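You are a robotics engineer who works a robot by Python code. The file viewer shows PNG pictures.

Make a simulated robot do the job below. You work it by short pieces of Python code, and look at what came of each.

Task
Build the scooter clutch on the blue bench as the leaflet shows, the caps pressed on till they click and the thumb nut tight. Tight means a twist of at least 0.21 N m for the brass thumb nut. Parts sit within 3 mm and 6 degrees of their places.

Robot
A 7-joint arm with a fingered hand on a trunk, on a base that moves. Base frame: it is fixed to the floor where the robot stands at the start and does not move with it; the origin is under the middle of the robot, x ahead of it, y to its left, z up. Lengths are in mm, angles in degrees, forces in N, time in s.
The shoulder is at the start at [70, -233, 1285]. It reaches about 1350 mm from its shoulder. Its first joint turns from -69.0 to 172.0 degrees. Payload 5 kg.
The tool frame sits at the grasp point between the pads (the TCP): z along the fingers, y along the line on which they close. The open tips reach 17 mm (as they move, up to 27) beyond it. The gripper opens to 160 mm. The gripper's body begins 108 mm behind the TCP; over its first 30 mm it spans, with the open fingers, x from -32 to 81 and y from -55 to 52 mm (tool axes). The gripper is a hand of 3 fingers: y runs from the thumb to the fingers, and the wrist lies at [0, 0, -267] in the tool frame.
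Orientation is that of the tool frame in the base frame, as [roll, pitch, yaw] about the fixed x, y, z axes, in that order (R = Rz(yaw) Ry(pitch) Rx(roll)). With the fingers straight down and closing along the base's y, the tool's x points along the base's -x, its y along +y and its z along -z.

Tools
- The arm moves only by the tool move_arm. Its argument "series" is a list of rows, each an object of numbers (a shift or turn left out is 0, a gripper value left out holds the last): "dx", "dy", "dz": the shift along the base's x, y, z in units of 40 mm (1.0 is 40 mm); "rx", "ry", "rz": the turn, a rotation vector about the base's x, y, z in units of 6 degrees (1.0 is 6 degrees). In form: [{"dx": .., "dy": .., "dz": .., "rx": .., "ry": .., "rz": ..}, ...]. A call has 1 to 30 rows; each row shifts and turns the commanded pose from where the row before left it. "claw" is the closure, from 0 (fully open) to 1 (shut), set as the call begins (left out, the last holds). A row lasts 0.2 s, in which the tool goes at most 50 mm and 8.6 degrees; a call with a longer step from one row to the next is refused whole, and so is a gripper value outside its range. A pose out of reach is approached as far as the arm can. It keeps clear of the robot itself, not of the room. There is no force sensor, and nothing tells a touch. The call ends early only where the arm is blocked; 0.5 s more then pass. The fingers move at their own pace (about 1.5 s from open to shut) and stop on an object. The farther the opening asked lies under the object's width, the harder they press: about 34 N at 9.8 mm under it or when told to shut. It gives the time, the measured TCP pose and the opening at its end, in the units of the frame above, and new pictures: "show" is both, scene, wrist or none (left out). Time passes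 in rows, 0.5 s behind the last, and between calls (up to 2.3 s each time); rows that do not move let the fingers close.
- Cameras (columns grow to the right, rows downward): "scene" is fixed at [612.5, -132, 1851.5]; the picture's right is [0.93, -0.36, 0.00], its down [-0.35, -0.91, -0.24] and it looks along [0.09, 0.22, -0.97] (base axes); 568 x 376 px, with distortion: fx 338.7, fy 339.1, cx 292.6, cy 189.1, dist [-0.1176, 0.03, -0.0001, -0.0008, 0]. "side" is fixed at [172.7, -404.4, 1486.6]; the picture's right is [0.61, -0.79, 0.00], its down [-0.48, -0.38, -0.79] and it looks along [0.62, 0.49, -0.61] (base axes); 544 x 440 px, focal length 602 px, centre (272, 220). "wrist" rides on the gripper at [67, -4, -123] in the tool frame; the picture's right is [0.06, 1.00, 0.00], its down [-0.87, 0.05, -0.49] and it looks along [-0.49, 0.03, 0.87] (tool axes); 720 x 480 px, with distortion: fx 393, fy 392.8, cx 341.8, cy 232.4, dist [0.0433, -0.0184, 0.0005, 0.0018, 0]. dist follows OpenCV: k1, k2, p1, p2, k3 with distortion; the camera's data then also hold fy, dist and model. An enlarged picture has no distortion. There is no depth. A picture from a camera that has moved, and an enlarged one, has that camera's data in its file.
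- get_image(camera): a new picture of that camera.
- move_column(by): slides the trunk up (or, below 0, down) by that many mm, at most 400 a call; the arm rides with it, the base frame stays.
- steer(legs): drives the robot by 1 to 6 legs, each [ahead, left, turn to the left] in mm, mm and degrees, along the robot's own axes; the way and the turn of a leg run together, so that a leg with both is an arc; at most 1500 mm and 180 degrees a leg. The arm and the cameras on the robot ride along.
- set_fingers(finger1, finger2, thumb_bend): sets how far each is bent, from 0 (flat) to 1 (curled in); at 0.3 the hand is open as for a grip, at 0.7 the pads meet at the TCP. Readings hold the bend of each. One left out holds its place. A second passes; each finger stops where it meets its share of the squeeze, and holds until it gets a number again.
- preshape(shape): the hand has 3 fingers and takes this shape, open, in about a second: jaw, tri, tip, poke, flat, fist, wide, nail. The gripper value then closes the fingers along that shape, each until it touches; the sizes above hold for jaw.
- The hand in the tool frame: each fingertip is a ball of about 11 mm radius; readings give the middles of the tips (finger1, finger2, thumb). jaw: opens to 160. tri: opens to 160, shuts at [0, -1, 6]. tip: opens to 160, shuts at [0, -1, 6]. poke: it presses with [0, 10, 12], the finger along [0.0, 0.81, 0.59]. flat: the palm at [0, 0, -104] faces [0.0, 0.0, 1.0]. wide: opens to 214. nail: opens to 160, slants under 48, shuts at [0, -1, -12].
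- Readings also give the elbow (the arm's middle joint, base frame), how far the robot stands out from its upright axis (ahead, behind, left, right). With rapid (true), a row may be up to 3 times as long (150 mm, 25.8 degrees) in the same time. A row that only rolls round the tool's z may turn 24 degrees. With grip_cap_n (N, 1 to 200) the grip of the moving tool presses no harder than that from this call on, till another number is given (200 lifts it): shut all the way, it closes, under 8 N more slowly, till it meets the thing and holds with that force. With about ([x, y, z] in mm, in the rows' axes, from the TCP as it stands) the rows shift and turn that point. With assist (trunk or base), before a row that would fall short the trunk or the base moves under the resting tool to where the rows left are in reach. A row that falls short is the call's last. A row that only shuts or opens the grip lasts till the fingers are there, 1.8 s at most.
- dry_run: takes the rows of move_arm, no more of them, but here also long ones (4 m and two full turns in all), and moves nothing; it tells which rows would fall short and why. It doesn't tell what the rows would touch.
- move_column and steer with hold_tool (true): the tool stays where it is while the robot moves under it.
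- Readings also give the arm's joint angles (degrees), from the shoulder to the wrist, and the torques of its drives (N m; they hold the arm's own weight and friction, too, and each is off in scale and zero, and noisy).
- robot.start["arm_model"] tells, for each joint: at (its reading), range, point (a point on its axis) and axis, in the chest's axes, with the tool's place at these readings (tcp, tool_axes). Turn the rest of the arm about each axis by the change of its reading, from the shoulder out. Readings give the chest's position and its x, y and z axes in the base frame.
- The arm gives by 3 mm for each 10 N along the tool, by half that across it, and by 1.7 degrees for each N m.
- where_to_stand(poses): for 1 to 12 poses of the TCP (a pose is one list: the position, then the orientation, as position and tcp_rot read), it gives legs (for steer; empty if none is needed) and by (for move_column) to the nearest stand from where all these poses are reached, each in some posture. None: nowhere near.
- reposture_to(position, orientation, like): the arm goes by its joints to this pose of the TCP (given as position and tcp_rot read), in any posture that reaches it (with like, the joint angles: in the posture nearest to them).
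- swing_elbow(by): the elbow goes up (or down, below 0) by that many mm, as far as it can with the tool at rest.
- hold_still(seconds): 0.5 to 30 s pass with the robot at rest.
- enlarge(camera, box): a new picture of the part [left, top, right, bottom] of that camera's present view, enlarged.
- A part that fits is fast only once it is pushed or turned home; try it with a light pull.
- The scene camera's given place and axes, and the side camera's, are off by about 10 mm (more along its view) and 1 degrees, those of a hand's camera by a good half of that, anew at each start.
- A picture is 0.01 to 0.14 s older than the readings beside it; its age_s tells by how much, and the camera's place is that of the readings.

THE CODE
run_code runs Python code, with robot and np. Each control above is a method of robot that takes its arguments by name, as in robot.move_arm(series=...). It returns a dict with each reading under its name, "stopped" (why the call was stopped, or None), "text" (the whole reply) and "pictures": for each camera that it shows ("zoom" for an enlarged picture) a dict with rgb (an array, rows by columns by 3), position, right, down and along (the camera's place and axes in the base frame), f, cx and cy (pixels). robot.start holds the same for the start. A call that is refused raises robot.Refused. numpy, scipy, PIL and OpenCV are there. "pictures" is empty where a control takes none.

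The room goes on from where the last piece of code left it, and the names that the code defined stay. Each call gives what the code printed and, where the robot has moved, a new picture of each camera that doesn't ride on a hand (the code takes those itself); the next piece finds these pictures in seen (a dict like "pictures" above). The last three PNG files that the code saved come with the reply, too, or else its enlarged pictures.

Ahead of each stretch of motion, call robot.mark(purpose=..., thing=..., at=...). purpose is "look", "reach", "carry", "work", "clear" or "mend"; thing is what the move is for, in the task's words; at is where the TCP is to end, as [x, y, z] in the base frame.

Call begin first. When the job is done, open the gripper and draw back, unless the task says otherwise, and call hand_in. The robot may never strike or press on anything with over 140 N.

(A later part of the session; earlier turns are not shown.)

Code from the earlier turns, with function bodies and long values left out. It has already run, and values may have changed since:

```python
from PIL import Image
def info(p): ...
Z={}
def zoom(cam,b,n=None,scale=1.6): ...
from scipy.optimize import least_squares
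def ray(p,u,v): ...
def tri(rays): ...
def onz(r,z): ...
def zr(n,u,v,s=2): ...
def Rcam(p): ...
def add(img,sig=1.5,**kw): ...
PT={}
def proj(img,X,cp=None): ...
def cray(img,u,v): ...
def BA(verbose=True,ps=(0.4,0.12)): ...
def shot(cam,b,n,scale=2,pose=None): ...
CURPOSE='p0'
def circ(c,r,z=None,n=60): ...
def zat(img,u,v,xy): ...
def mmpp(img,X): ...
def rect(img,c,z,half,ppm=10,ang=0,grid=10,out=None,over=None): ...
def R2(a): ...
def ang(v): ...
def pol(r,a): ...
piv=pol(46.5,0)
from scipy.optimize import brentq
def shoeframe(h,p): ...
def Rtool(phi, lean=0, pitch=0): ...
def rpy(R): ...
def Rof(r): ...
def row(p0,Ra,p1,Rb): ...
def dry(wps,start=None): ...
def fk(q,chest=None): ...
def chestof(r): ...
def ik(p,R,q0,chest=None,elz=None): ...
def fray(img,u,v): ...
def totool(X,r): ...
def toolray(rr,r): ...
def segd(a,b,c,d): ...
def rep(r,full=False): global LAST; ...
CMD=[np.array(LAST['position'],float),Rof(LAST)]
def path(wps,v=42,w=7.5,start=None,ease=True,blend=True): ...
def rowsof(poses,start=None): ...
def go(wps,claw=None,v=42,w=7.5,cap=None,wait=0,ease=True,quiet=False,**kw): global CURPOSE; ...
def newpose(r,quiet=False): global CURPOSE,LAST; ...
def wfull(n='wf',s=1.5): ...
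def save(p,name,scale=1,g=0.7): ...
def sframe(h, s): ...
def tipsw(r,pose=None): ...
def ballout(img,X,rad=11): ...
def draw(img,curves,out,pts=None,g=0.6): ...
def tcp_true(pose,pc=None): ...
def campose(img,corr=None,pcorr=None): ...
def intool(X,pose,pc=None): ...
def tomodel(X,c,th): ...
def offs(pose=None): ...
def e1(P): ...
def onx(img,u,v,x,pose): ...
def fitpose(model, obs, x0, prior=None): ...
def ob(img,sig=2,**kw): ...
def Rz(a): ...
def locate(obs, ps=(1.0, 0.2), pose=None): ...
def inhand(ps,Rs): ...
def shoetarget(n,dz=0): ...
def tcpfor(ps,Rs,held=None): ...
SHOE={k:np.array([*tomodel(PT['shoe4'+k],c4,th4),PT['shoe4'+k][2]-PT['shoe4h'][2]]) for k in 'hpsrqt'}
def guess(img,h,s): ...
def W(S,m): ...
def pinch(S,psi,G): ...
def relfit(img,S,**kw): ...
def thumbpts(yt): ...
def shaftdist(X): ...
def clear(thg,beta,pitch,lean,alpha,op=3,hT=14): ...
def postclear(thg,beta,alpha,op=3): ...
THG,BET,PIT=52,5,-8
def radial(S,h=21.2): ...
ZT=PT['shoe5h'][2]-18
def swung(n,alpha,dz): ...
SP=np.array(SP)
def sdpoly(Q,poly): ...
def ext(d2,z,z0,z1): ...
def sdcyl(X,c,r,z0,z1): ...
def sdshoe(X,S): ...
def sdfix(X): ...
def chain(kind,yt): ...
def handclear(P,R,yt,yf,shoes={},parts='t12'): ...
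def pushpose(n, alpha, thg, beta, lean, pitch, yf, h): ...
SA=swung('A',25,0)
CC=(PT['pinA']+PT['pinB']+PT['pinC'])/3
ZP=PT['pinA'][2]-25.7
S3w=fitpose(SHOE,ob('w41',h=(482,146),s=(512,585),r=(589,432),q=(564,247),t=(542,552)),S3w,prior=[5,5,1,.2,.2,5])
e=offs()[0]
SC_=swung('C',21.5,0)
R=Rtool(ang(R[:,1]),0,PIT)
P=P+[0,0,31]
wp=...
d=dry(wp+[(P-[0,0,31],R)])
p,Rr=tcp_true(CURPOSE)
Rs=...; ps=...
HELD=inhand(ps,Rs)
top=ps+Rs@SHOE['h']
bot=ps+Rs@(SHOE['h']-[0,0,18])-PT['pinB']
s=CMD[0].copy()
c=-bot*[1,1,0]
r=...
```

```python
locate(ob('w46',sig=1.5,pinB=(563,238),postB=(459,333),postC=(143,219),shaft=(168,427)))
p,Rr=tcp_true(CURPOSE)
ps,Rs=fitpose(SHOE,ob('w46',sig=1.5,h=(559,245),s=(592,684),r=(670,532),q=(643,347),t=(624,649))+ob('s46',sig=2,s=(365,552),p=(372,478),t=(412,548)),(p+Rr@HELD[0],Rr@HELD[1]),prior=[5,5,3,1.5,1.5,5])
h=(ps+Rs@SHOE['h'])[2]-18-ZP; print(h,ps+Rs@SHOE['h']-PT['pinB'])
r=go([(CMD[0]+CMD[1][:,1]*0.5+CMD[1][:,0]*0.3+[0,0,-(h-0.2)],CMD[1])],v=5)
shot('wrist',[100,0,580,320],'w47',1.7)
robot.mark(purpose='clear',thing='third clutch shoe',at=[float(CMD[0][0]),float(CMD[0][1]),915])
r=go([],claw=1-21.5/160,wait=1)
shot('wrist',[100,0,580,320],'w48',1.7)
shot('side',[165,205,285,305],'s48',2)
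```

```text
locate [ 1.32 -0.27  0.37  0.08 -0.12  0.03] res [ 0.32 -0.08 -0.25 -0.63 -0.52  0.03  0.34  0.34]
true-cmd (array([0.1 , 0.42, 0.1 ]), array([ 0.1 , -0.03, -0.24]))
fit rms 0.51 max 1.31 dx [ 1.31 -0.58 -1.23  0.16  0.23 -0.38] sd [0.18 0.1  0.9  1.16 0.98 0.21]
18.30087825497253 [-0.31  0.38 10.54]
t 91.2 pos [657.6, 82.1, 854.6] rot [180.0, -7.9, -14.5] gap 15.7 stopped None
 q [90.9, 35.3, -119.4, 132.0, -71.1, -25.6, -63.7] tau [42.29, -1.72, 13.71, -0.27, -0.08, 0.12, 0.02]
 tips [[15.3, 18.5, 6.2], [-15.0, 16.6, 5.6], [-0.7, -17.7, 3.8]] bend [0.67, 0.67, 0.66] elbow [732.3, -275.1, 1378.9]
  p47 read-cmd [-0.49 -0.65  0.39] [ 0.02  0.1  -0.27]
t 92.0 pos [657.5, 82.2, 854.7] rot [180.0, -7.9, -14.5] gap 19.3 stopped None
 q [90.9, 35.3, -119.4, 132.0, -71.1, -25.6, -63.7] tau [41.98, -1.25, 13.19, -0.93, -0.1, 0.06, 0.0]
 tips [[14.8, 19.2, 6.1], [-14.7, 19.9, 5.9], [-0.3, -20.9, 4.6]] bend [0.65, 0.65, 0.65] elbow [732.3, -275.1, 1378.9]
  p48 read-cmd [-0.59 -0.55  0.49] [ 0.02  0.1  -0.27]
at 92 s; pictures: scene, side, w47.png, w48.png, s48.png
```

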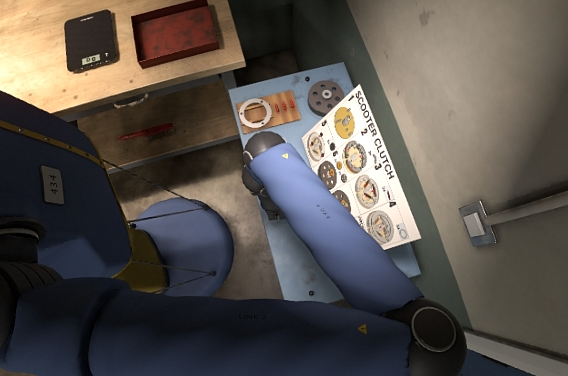

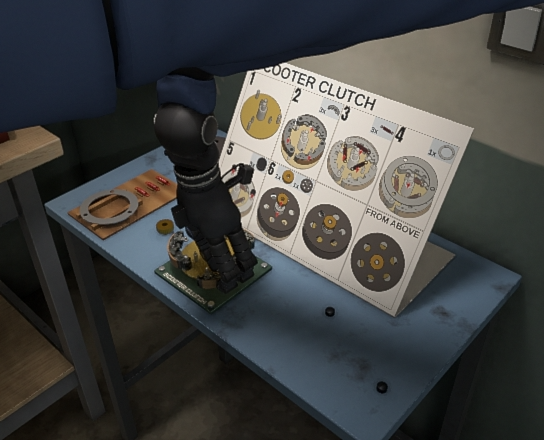

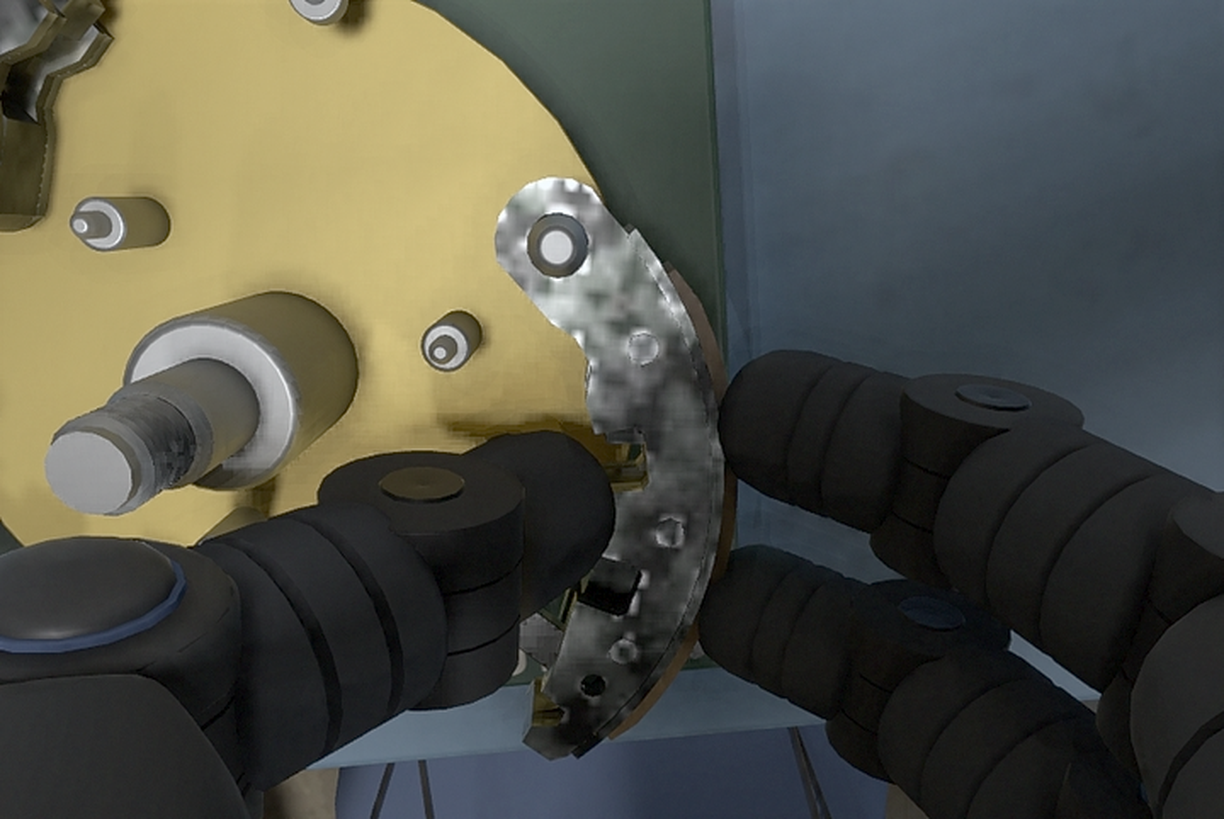

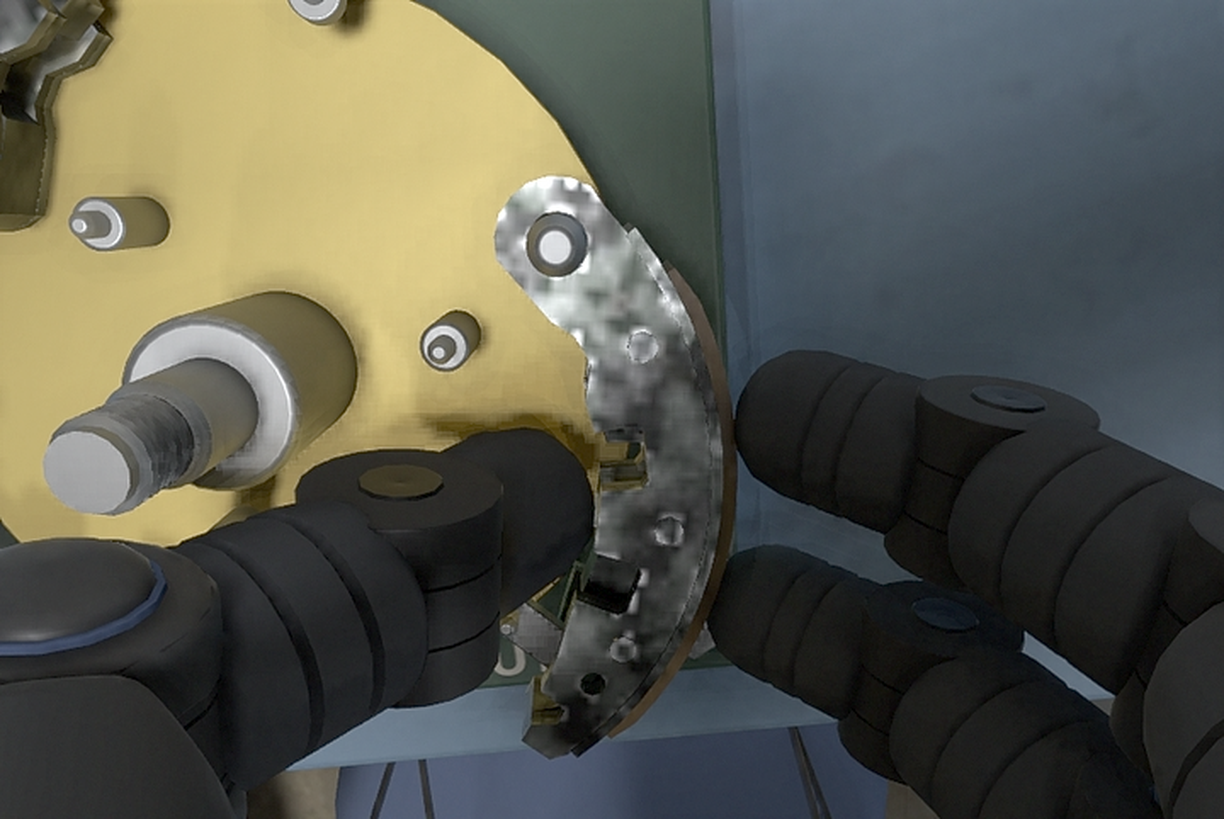

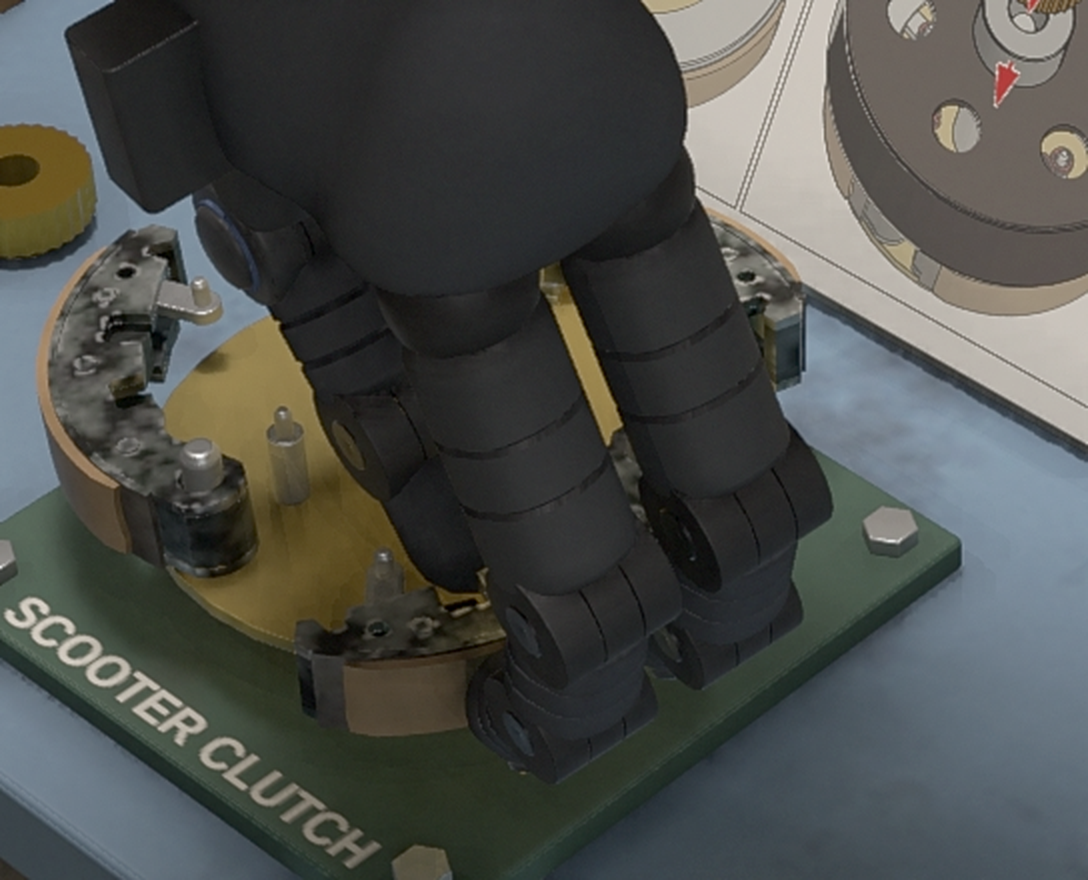

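```python
def m3(r_,a,z): return np.array([*pol(r_,a),z])
K=[(m3(0,0,63.3),(580,280)),(m3(46.5,0,25.7),(473,142)),(m3(46.5,-120,25.7),(795,502)),(m3(46.5,-240,25.7),(337,573)),
(m3(27.1,-13.2,20.2),(527,267)),(m3(27.1,-133.2,20.2),(662,514)),(m3(27.1,-253.2,20.2),(391,495)),
(m3(27.1,-133.2,0),(639,584)),(m3(27.1,-253.2,0),(366,563)),(m3(27.1,-133.2,14.7),(656,532)),(m3(27.1,-253.2,14.7),(385,513)),(m3(27.1,-13.2,14.7),(521,285)),(m3(0,0,31.2),(543,392))]
X=np.array([k[0] for k in K]); U=np.array([k[1] for k in K],float)
A0=np.linalg.lstsq(np.c_[X,np.ones(len(X))],U,rcond=None)[0].T
def pr(x,X): h=np.c_[X,np.ones(len(X))]; return (h@x[:8].reshape(2,4).T)/(1+X@x[8:11]*1e-3)[:,None]
FE=[('p',0,(702,383)),('p',-120,(484,597)),('s',0,(793,369)),('s',-120,(460,695)),('s',-240,(323,237)),('r',0,(705,233)),('r',-120,(617,706)),('r',-240,(254,372)),('q',0,(561,162)),('q',-120,(745,625)),('q',-240,(269,521))]
def f(x):
    F=np.array([[*(R2(a)@(piv+R2(x[11])@(SHOE[k][:2]-piv))),18+SHOE[k][2]+x[12]] for k,a,_ in FE])
    return np.r_[(pr(x,X)-U).ravel(),(pr(x,F)-np.array([u for *_,u in FE])).ravel()]
s_=least_squares(f,np.r_[A0.ravel(),0,0,0,0,0]); print('alpha nominal',s_.x[11],'dz',s_.x[12],'rms',np.sqrt(np.mean(s_.fun**2))); print(s_.fun.reshape(-1,2).round(1).tolist())
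LSP=np.mean([np.linalg.norm(PT['spr%da'%i]-PT['spr%db'%i]) for i in (1,2,3)]); print('spring',LSP)
for n in 'ABC': print(n,np.linalg.norm((PT['pin'+n]-CC)[:2]),ang(PT['pin'+n]-CC),np.linalg.norm((PT['post'+n]-CC)[:2]),ang(PT['post'+n]-CC)-ang(PT['pin'+n]-CC))
for al in (-4,-2,0,1,2,4,6):
    t=piv+R2(al)@(SHOE['p'][:2]-piv); L_=np.array([piv+R2(al)@(q-piv) for q in SP[-13:]]); print(al,round(np.linalg.norm(t-pol(27.1,-13.2)),2),np.hypot(*t).round(1),np.hypot(*L_.T).round(1))
```

```text
alpha nominal -1.7081284963302599 dz -1.03411171015178 rms 1.468507039715921
[[-0.5, 0.4], [1.2, -0.2], [0.6, 1.6], [1.3, 0.8], [0.8, 1.6], [1.0, -0.1], [-0.1, -1.7], [-1.0, 0.1], [-0.9, -1.2], [0.2, 0.9], [-1.1, -1.1], [-0.1, 2.1], [-3.1, -3.9], [-2.4, 1.7], [1.3, 1.1], [-0.9, 2.1], [0.1, 2.6], [0.7, 2.2], [0.6, -2.4], [0.5, -2.2], [-0.4, -0.5], [1.1, -2.3], [1.5, -2.1], [-0.2, 0.5]]
spring 34.87778333583971
A 46.19537541820034 163.03197158430555 26.958929771945183 -13.273641780241462
B 46.22671571220608 -77.06467702551835 26.909453610025025 -12.851561102877525
C 46.278544165072695 43.01723379742186 27.008777129904395 -13.123365329040325
-4 34.03 29.1 [53.1 54.2 55.3 55.4 55.6 55.8 55.9 56.  56.1 56.  55.9 55.6 54.6]
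-2 34.36 30.7 [54.7 55.8 56.9 57.  57.1 57.2 57.2 57.2 57.  56.8 56.4 56.  54.8]
0 34.73 32.3 [56.3 57.4 58.5 58.6 58.6 58.6 58.5 58.3 58.  57.6 57.  56.4 54.9]
1 34.92 33.1 [57.1 58.2 59.3 59.4 59.4 59.3 59.1 58.9 58.5 58.  57.3 56.6 55. ]
2 35.13 33.9 [57.9 59.  60.1 60.2 60.1 60.  59.8 59.4 58.9 58.4 57.5 56.8 55. ]
4 35.56 35.5 [59.5 60.6 61.7 61.7 61.6 61.4 61.  60.5 59.9 59.1 58.1 57.1 55.2]
6 36.01 37.1 [61.2 62.3 63.3 63.3 63.  62.7 62.3 61.6 60.8 59.8 58.6 57.4 55.3]
at 92 s; pictures: none, as the robot has not moved
```

```python
X,e=tri([cray('w36',148,309),cray('s36',481,427)]); print('thumb D at gap 137',intool(X,'p36'),e)
s=CMD[0].copy()
r=go([(s+[0,0,28],CMD[1]),(s+[0,0,62],CMD[1])],v=16,ease=False,quiet=True)
robot.mark(purpose='reach',thing='clutch shoes',at=[float(CC[0]),float(CC[1]+5),850])
R=Rtool(268); c0=np.array([*(CC[:2]+pol(5,88)),0])
r=go([(np.array([670,105,928]),Rtool(262,0,-4)),(c0+[0,0,925],R)],claw=0,v=12,w=3,wait=0)
print(r['fingertips'])
if r['fingertips'][2][1]<-85:
    r=go([(c0+[0,0,880],R)],v=18)
shot('wrist',[130,40,590,347],'w51',1.7)
shot('side',[155,195,275,305],'s51',2)
```

```text
thumb D at gap 137 [  5.69 -88.01  -5.28] [3.3100241262559993, 3.3100241262560917]
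  p49 read-cmd [-0.29 -0.35  0.59] [ 0.12  0.07 -0.26]
t 95.1 pos [686.3, 138.8, 923.5] rot [-180.0, 0.2, -2.0] gap 159.9 stopped None
 q [96.8, 33.3, -113.6, 127.3, -70.8, -7.3, -78.7] tau [44.82, -2.05, 15.63, -3.65, 0.13, 0.22, 0.07]
 tips [[15.2, 89.9, 6.8], [-15.2, 91.6, 5.7], [0.5, -92.0, 4.8]] bend [0.3, 0.3, 0.28] elbow [739.0, -258.0, 1431.6]
  p50 read-cmd [-1.13  0.35 -1.5 ] [ 0.01  0.2  -0.  ]
[[15.2, 89.9, 6.8], [-15.2, 91.6, 5.7], [0.5, -92.0, 4.8]]
t 96.3 pos [687.4, 138.1, 879.0] rot [-180.0, 0.2, -2.1] gap 159.9 stopped None
 q [93.2, 32.6, -115.6, 124.7, -68.7, -11.1, -80.8] tau [45.86, -0.93, 15.34, -2.39, 0.12, 0.26, 0.06]
 tips [[15.2, 89.9, 6.8], [-15.2, 91.6, 5.7], [0.5, -92.0, 4.8]] bend [0.3, 0.3, 0.28] elbow [744.8, -245.6, 1401.5]
  p51 read-cmd [-0.03 -0.35 -1.  ] [ 0.01  0.2  -0.1 ]
at 96 s; pictures: scene, side, w51.png, s51.png
```

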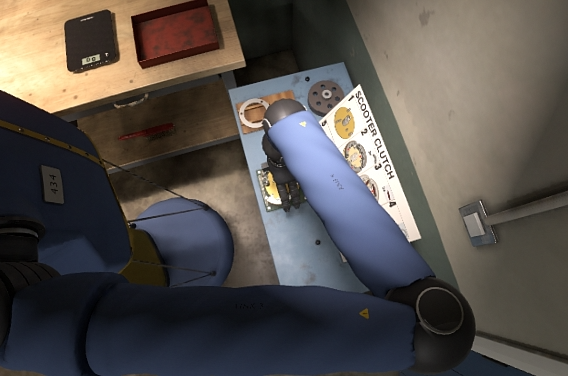

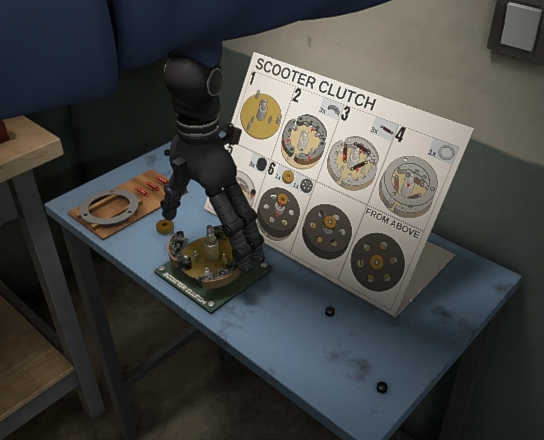

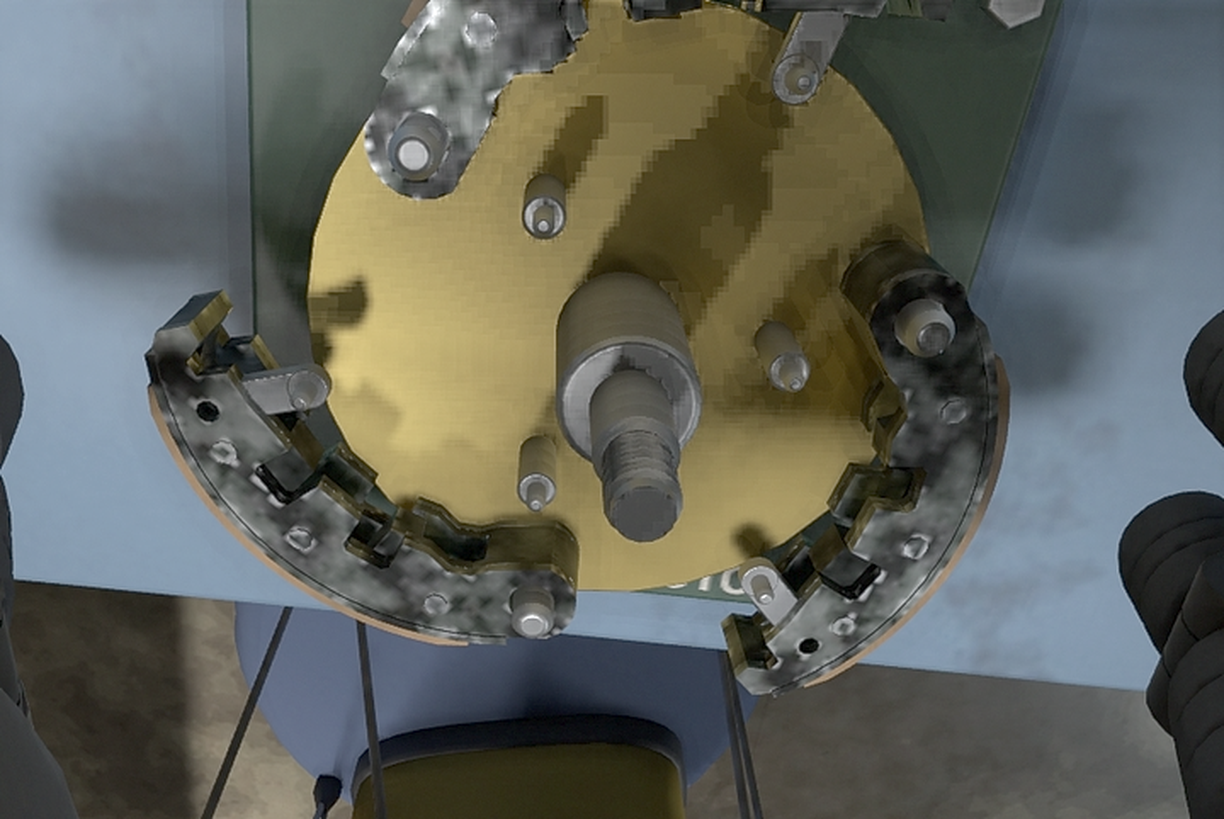

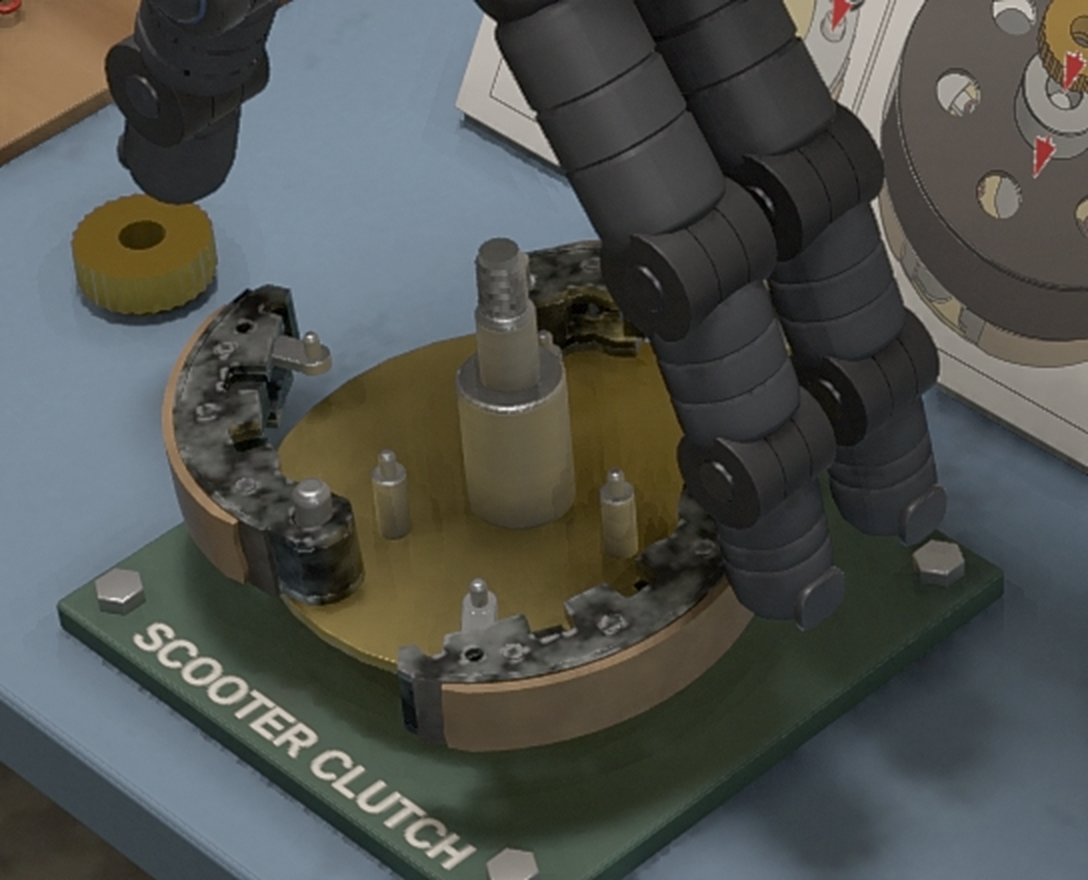

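```python
def shoefit(n,obs,a0=0,free=True):
    ps,Rs=fitpose(SHOE,obs,swung(n,a0,0),prior=[8,8,0.5,1,1,15])
    al=(ang(Rs[:,0])-ang(PT['pin'+n]-CC)+180)%360-180; hole=ps+Rs@SHOE['h']; tabp=ps+Rs@SHOE['p']
    lin=np.array([W((ps,Rs),q)-CC[:2] for q in SP[-11:]])
    print('shoe',n,'alpha %.1f'%al,'hole-pin',(hole-PT['pin'+n])[:2],'z',round(hole[2]-18-ZP,2),'tilt',rpy(Rs)[:2],'tab-post %.2f'%np.linalg.norm((tabp-PT['post'+n])[:2]),'lining r max %.1f'%np.hypot(*lin.T).max())
    return (ps,Rs),al
locate(ob('w51',sig=1.5,pinA=(531,623),pinB=(933,337),pinC=(412,154),postA=(536,503),postB=(791,382),postC=(543,225),shaft=(642,514)))
SA,aA=shoefit('A',ob('w51',s=(207,411),p=(298,402),r=(300,538),q=(436,603),t=(224,452))+ob('s51',s=(245,327),p=(311,338),r=(206,411),q=(245,485)),25)
SB,aB=shoefit('B',ob('w51',s=(808,645),p=(765,596),r=(915,546),q=(953,411),t=(845,625))+ob('s51',s=(474,654),p=(478,586),r=(611,622),t=(515,650)),21)
SC_,aC=shoefit('C',ob('w51',p=(803,82),q=(481,31))+ob('w45',p=(353,27),q=(57,51)),21)
def arc(n,a_from,a_to,theta,rad,k=6):
    # centre of a fingertip of radius rad touching the lining at theta, as the shoe swings
    lin=np.interp(-theta,[-84,-60,-52,-44,-36],[58.5,58.6,58.5,58.3,58])
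    return [W(swung(n,a,0),pol(lin+rad,-theta)) for a in np.linspace(a_from,a_to,k)]
pa=arc('A',aA+4,0.0,68,11.5); print([(round(np.linalg.norm(q-CC[:2]),1),round(ang(q-CC[:2]))) for q in pa])
```

```text
locate [-0.04 -1.9   0.8   0.    0.17  0.01] res [ 0.38  0.73 -0.51  0.27 -0.24  0.14 -0.95 -0.05  1.88  0.36 -0.12 -0.09  0.28 -1.02]
true-cmd (array([-0.07, -2.25, -0.2 ]), array([ 0.01,  0.37, -0.09]))
fit rms 0.45 max 0.96 dx [-0.33 -0.03 -0.08 -0.96 -0.29 -0.59] sd [0.28 0.24 0.4  0.59 0.56 0.41]
shoe A alpha 24.4 hole-pin [-0.39  0.44] z -0.21 tilt [0.99 0.16] tab-post 41.64 lining r max 77.8
fit rms 0.44 max 0.88 dx [-0.39 -0.19 -0.2   0.38 -0.88  0.21] sd [0.32 0.23 0.41 0.6  0.64 0.48]
shoe B alpha 21.2 hole-pin [-0.25 -0.09] z -0.05 tilt [ 0.94 -0.18] tab-post 40.83 lining r max 75.2
fit rms 0.54 max 1.25 dx [ 0.36 -0.63 -0.11 -0.66  0.31  0.42] sd [0.15 0.25 0.43 0.82 0.81 0.34]
shoe C alpha 21.4 hole-pin [ 0.05 -0.48] z -0.7 tilt [-0.01  0.72] tab-post 40.88 lining r max 75.4
[(np.float64(89.3), 115), (np.float64(85.8), 111), (np.float64(82.1), 107), (np.float64(78.2), 103), (np.float64(74.1), 99), (np.float64(70.0), 95)]
at 96 s; pictures: none, as the robot has not moved
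```

```python
TH=np.array([0,-92,5.0]); ZB=ZP+9
def thumbpose(q,phi): R=Rtool(phi); return np.array([*q,ZB])-R@TH,R
pa=arc('A',aA+5,2.0,68,11.5); E=np.array([0,-1.2,-0.3])
wp=[thumbpose(q,ph) for q,ph in zip(pa,np.linspace(276,270,6))]; wp=[(p-E,R) for p,R in wp]
robot.mark(purpose='work',thing='clutch shoes',at=[float(v) for v in wp[-1][0]])
r=go([(wp[0][0]+[0,0,24],wp[0][1]),wp[0]],v=16,ease=False,quiet=True)
r=go(wp[1:],v=6)
shot('wrist',[40,40,560,387],'w53',1.7)
shot('side',[155,195,275,305],'s53',2)
```

```text
p52 read-cmd [-0.47  1.66 -0.92] [-0.03  0.3  -0.2 ]
t 99.2 pos [679.0, 114.3, 847.6] rot [-179.6, 0.2, 0.2] gap 159.8 stopped None
 q [91.0, 35.1, -117.7, 125.0, -66.6, -14.6, -85.8] tau [43.74, -0.79, 14.28, -1.79, 0.02, 0.2, 0.04]
 tips [[15.2, 89.9, 6.8], [-15.2, 91.6, 5.7], [0.1, -92.1, 4.3]] bend [0.3, 0.3, 0.3] elbow [733.0, -273.1, 1380.4]
  p53 read-cmd [-0.41  0.64 -0.92] [0.4 0.2 0.2]
at 99 s; pictures: scene, side, w53.png, s53.png
```

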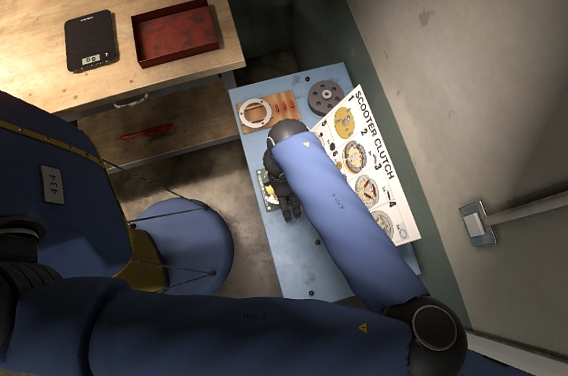

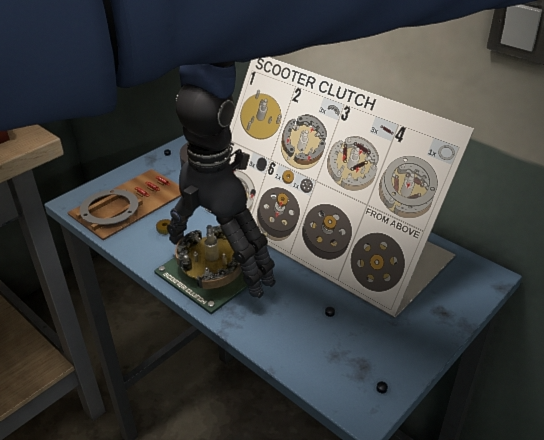

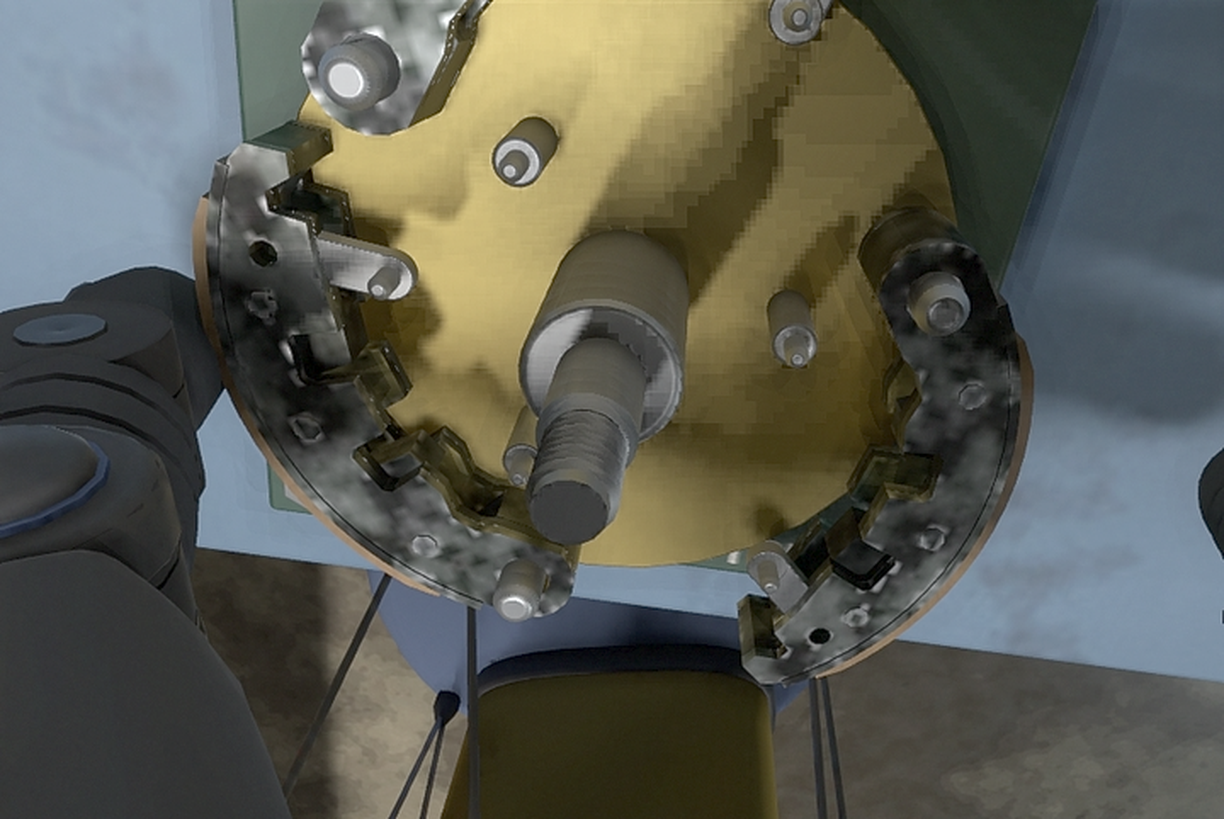

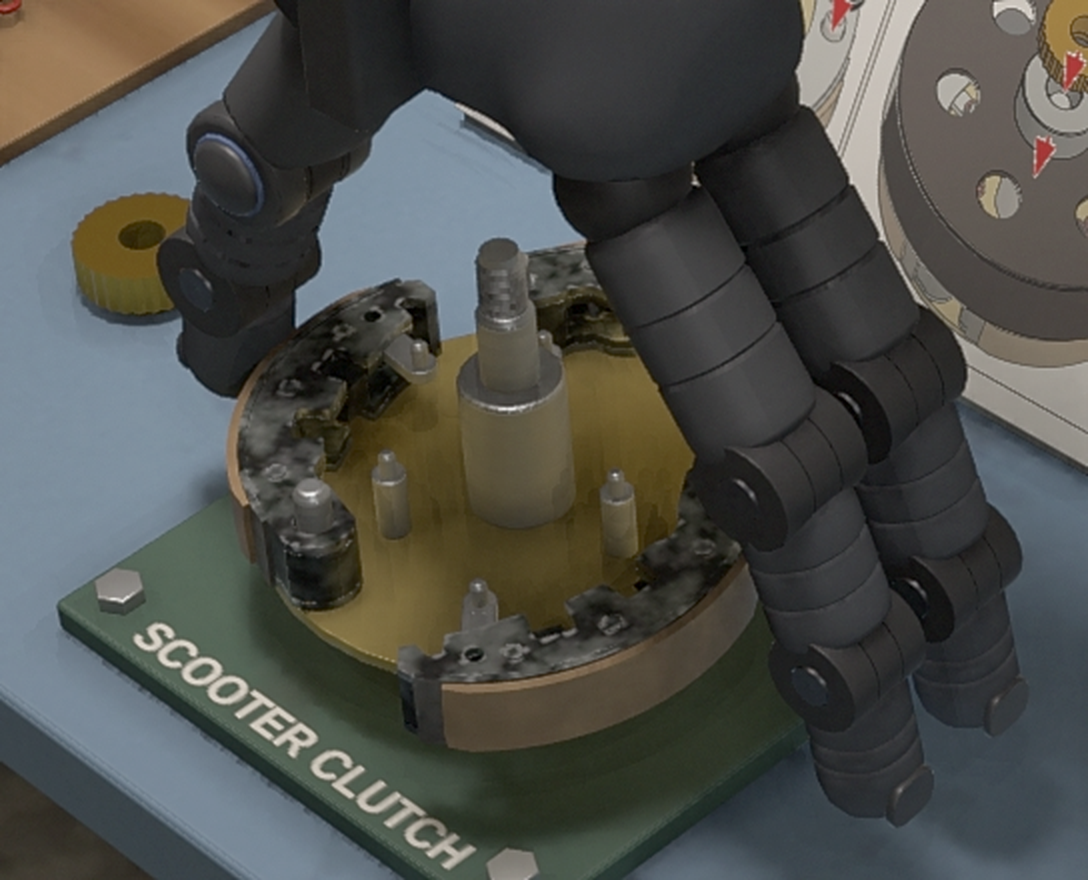

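```python
locate(ob('w53',sig=1.5,pinA=(514,606),pinB=(944,314),pinC=(344,79),postA=(519,480),postB=(797,358),postC=(510,170),shaft=(568,512)))
SA,aA=shoefit('A',ob('w53',s=(263,253),p=(378,290),r=(306,428),q=(426,545),t=(261,303))+ob('s53',s=(374,316),p=(418,346),r=(291,385),q=(278,472)),2)
```

```text
locate [-0.1   0.75 -0.38  0.07  0.1   0.01] res [ 0.37  1.05  0.49  0.39 -0.08  0.51 -1.14 -1.59 -0.21  0.08 -0.34  0.21  0.45 -0.78]
true-cmd (array([-0.52,  1.39, -1.3 ]), array([0.47, 0.3 , 0.21]))
fit rms 0.49 max 1.44 dx [-0.6  -1.33 -0.29 -0.12 -0.15 -1.21] sd [0.3  0.16 0.41 0.57 0.54 0.39]
shoe A alpha 0.8 hole-pin [-0.34 -0.39] z -0.43 tilt [0.08 0.18] tab-post 34.49 lining r max 58.7
at 99 s; pictures: none, as the robot has not moved
```

```python
r=go([(CMD[0]+np.array([0.836,-0.548,0])*2.3,CMD[1])],v=3,quiet=True)
def fingerpose(n,a,theta=66):
    S=swung(n,a,0); th=ang(S[1][:,0]); R=Rtool(th-theta)
    F=np.array([[15.2,90.5,6.3],[-15.2,90.5,6.3]])@R.T; u=np.array([*pol(1,th-theta),0]); P=np.array([*W(S,pol(68,-theta)),ZB])-F.mean(0)
    t=brentq(lambda t:(sdshoe(P+u*t+F,S)-10.5).min(),-5,10); return P+u*t,R
wp=[fingerpose('B',a) for a in np.linspace(aB+5,0.8,6)]
print([(p.round(1),round(ang(R[:,1]))) for p,R in wp])
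r=go([(CMD[0]+[-4,8,0],Rtool(262)),wp[0]],v=14,w=7,quiet=True)
r=go(wp[1:],v=6,w=4.5)
shot('wrist',[160,40,680,387],'w56',1.7)
shot('side',[155,195,275,305],'s56',2)
```

```text
p54 read-cmd [-1.44  0.4  -1.52] [0.4 0.2 0.2]
[(array([678.8, 145.2, 849.5]), -117), (array([683.9, 146.7, 849.5]), -122), (array([689.1, 147.6, 849.5]), -127), (array([694.4, 148.2, 849.5]), -132), (array([699.7, 148.2, 849.5]), -137), (array([704.9, 147.8, 849.5]), -142)]
  p55 read-cmd [-1.85 -0.2   0.08] [0.18 0.36 0.06]
t 103.1 pos [705.3, 148.8, 850.1] rot [-180.0, 0.3, -52.2] gap 159.9 stopped None
 q [89.4, 32.3, -113.5, 120.9, -69.4, -12.5, -33.6] tau [45.96, -0.69, 16.0, -1.97, 0.24, 0.11, -0.04]
 tips [[14.2, 91.5, 6.0], [-15.2, 91.6, 5.7], [0.1, -92.1, 4.3]] bend [0.3, 0.3, 0.3] elbow [743.3, -247.2, 1367.7]
  p56 read-cmd [0.35 1.   0.58] [0.24 0.18 0.06]
at 103 s; pictures: scene, side, w56.png, s56.png
```

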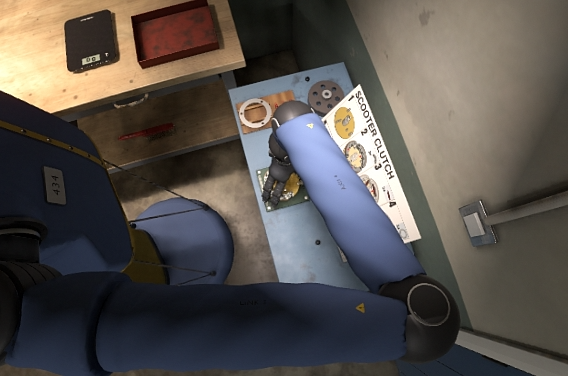

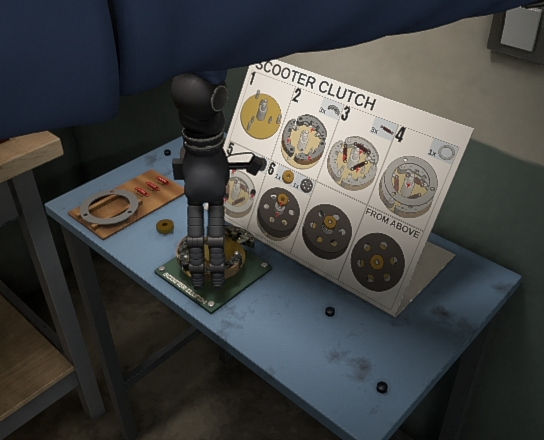

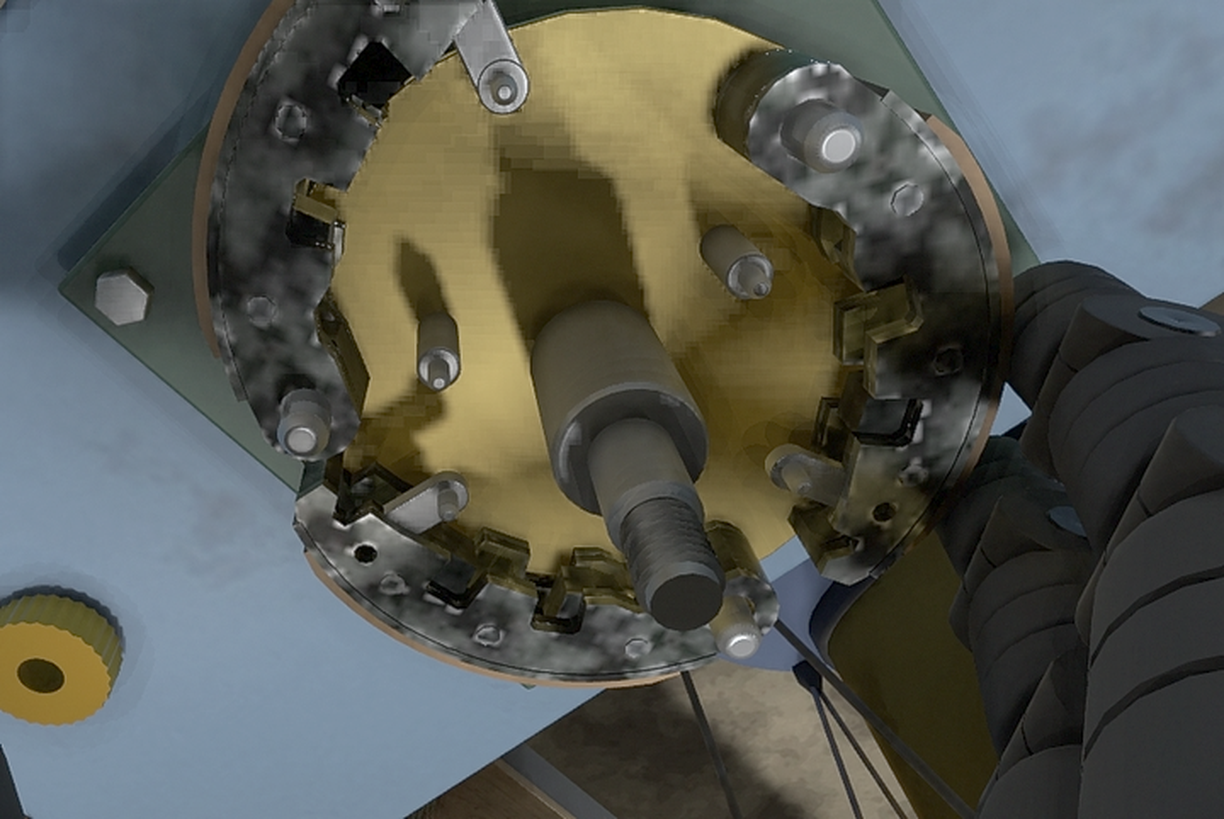

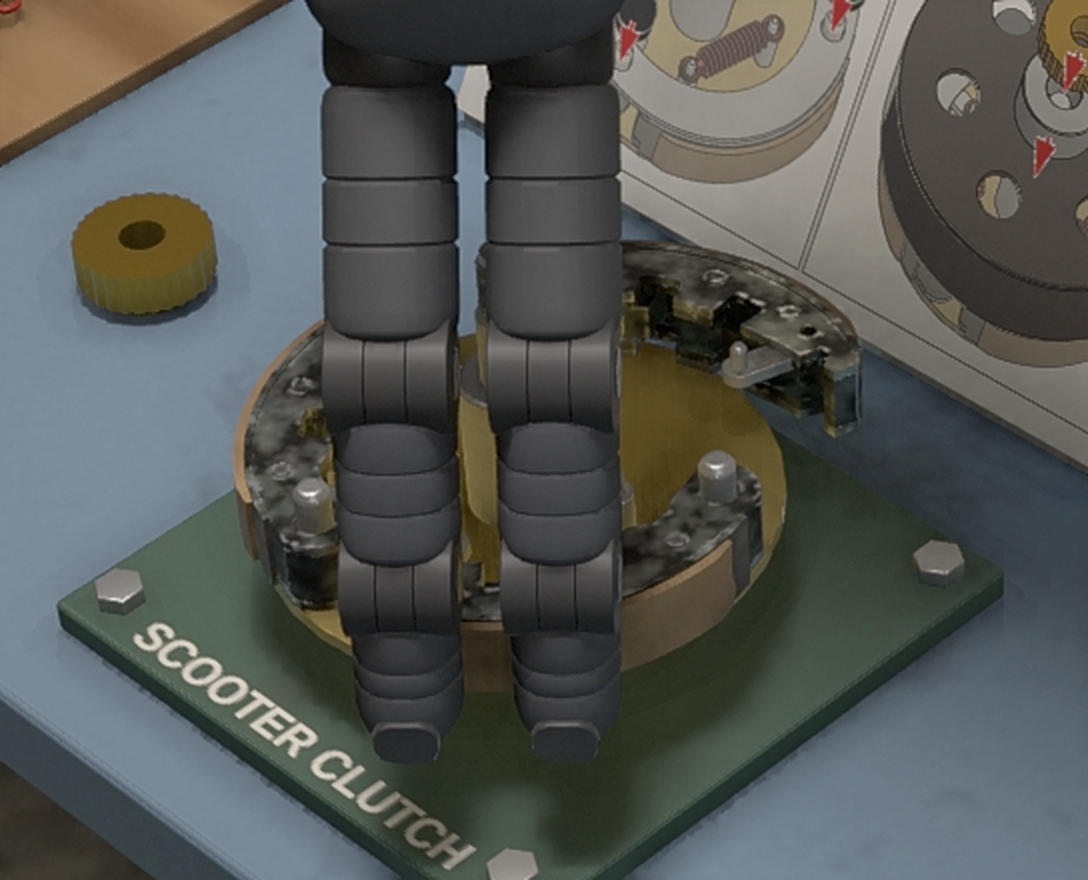

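```python
locate(ob('w56',sig=1.5,pinA=(740,644),pinB=(839,145),pinC=(300,440),postB=(760,290),postC=(438,383),shaft=(685,602)))
SA,aA=shoefit('A',ob('w56',s=(365,553),p=(447,515),r=(487,634),q=(637,648),t=(393,584))+ob('s56',r=(298,383),q=(281,470)),0)
SB,aB=shoefit('B',ob('w56',s=(882,512),p=(804,490),r=(947,360),q=(907,200),t=(915,474))+ob('s56',q=(677,540)),0)
SC_,aC=shoefit('C',ob('w56',p=(503,92),r=(291,122),q=(260,311))+ob('s56',s=(808,331),p=(738,348),r=(715,276),t=(788,311)),21)
```

```text
locate [-0.37  0.37 -1.17  0.06  0.16  0.13] res [ 0.99  0.79  0.1   0.7   0.28  0.51 -0.66 -0.86  0.15 -0.21 -0.51 -0.71]
true-cmd (array([-0.02,  1.37, -0.6 ]), array([0.3 , 0.34, 0.19]))
fit rms 0.42 max 1.27 dx [-0.79 -1.92 -0.16 -0.34 -0.04 -2.06] sd [0.35 0.26 0.42 0.62 0.61 0.51]
shoe A alpha -2.1 hole-pin [-0.27 -0.32] z -0.28 tilt [0.31 0.15] tab-post 34.08 lining r max 56.8
fit rms 0.53 max 1.27 dx [-1.    0.13 -0.13  0.48 -0.57  1.87] sd [0.36 0.22 0.42 0.56 0.61 0.4 ]
shoe B alpha 1.9 hole-pin [0.48 0.49] z -0.39 tilt [0.67 0.33] tab-post 35.14 lining r max 59.4
fit rms 0.34 max 0.93 dx [ 0.37 -0.46 -0.15 -0.27  0.58  0.19] sd [0.15 0.28 0.42 0.66 0.61 0.41]
shoe C alpha 21.2 hole-pin [ 0.23 -0.39] z -0.56 tilt [0.4 0.5] tab-post 40.85 lining r max 75.3
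at 103 s; pictures: none, as the robot has not moved
```

```python
DC=np.mean([PT['dh%d'%i] for i in range(1,7)],0); print(DC,PT['hub'],ZT)
for im,pp in (('w0drum',[(187,430),(636,435),(410,277),(415,590)]),('cboard',[(724,235),(885,97),(1046,235)]),('sdrum',[(362,392),(700,553),(740,188)])):
    print(im,[round(float(np.linalg.norm((onz(cray(im,*q),DC[2])-DC)[:2])),1) for q in pp])
for im,pp in (('w0drum',[(350,487),(469,488)]),('sdrum',[(614,295),(796,280),(667,285),(742,284)])):
    print('hub',im,[round(float(np.linalg.norm((onz(cray(im,*q),PT['hub'][2])-PT['hub'])[:2])),1) for q in pp])
print('inner wall line',[np.linalg.norm((onz(cray('w0drum',*q),ZT)-DC)[:2]) for q in ((540,468),(566,446))])
im=np.asarray(Z['w0drum']['rgb']).astype(float)[170:400,140:420]; Image.fromarray((255*np.clip(im/70,0,1)**0.7).astype(np.uint8)).resize((1120,920),Image.LANCZOS).save('d.png')
```

```text
[930.41 362.42 833.9 ] [930.38 362.49 849.36] 800.5821273594507
w0drum [60.9, 61.5, 61.8, 61.3]
cboard [61.6, 60.9, 61.9]
sdrum [61.4, 62.7, 60.0]
hub w0drum [15.9, 15.9]
hub sdrum [15.9, 16.1, 6.5, 6.7]
inner wall line [np.float64(62.57301363513317), np.float64(60.5496275356906)]
at 103 s; pictures: d.png
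```

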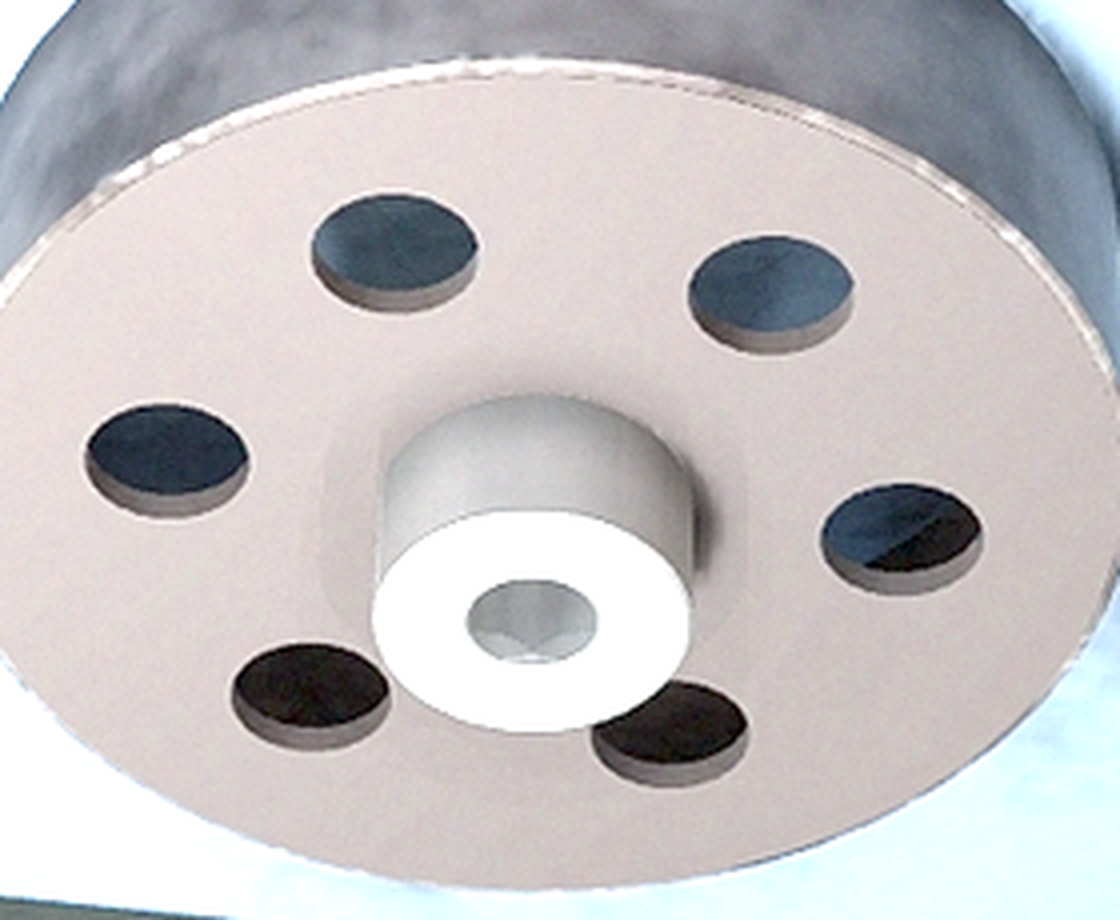

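```python
print('inner wall',[round(float(np.linalg.norm((onz(cray('w0drum',(u/4+140)*1.5,(v/4+170)*1.5),ZT)-DC)[:2])),1) for u,v in ((864,560),(915,533),(965,512))])
d=fingerpose('B',-1.5)[0]-fingerpose('B',0.8)[0]
r=go([(CMD[0]+d,fingerpose('B',-1.5)[1])],v=3,quiet=True)
pa=arc('C',aC+5,1.2,68,11.5)
wp=[thumbpose(q,ph) for q,ph in zip(pa,np.linspace(178,160,6))]
mid=thumbpose(CC[:2]+pol(94,16),196)
for p,R in [mid]+wp[::2]: print(p.round(1),[(round(np.linalg.norm((p+R@t-CC)[:2]),1),round(ang(p+R@t-CC))) for t in (TH,[15,91,6],[-15,91,6])],'leaf',sdfix((p+R@TH)[None])['leaf']-14)
r=go([mid,wp[0]],v=14,w=7,quiet=True)
r=go(wp[1:],v=6,w=4.5)
shot('wrist',[40,40,560,387],'w59',1.7)
shot('side',[155,195,275,305],'s59',2)
```

```text
inner wall [60.5, 60.6, 62.1]
  p57 read-cmd [ 0.17  0.35 -1.12] [ 0.14 -0.02  0.16]
[689.2 134.  848.2] [(np.float64(94.0), 16), (np.float64(90.3), -154), (np.float64(90.3), -174)] leaf [21.78]
[682.7 126.2 848.2] [(np.float64(88.0), -7), (np.float64(97.9), -169), (np.float64(95.6), 173)] leaf [22.26]
[675.7 129.1 848.2] [(np.float64(81.5), -14), (np.float64(103.9), -177), (np.float64(102.1), 166)] leaf [28.77]
[668.8 133.2 848.2] [(np.float64(74.6), -21), (np.float64(110.5), 174), (np.float64(109.1), 159)] leaf [36.57]
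  p58 read-cmd [-1.59 -0.84 -0.12] [ 0.3  -0.11  0.2 ]
t 107.3 pos [665.1, 135.3, 849.6] rot [179.9, 0.2, -110.1] gap 159.4 stopped None
 q [89.2, 33.0, -114.6, 125.9, -69.6, -15.1, 28.3] tau [44.8, -0.98, 14.99, -1.47, 0.17, 0.54, -0.01]
 tips [[14.2, 91.5, 6.0], [-15.2, 91.6, 5.7], [0.1, -92.1, 4.3]] bend [0.3, 0.3, 0.3] elbow [740.4, -251.6, 1358.9]
  p59 read-cmd [-0.33 -0.5   1.38] [ 0.22  0.03 -0.1 ]
at 107 s; pictures: scene, side, w59.png, s59.png
```

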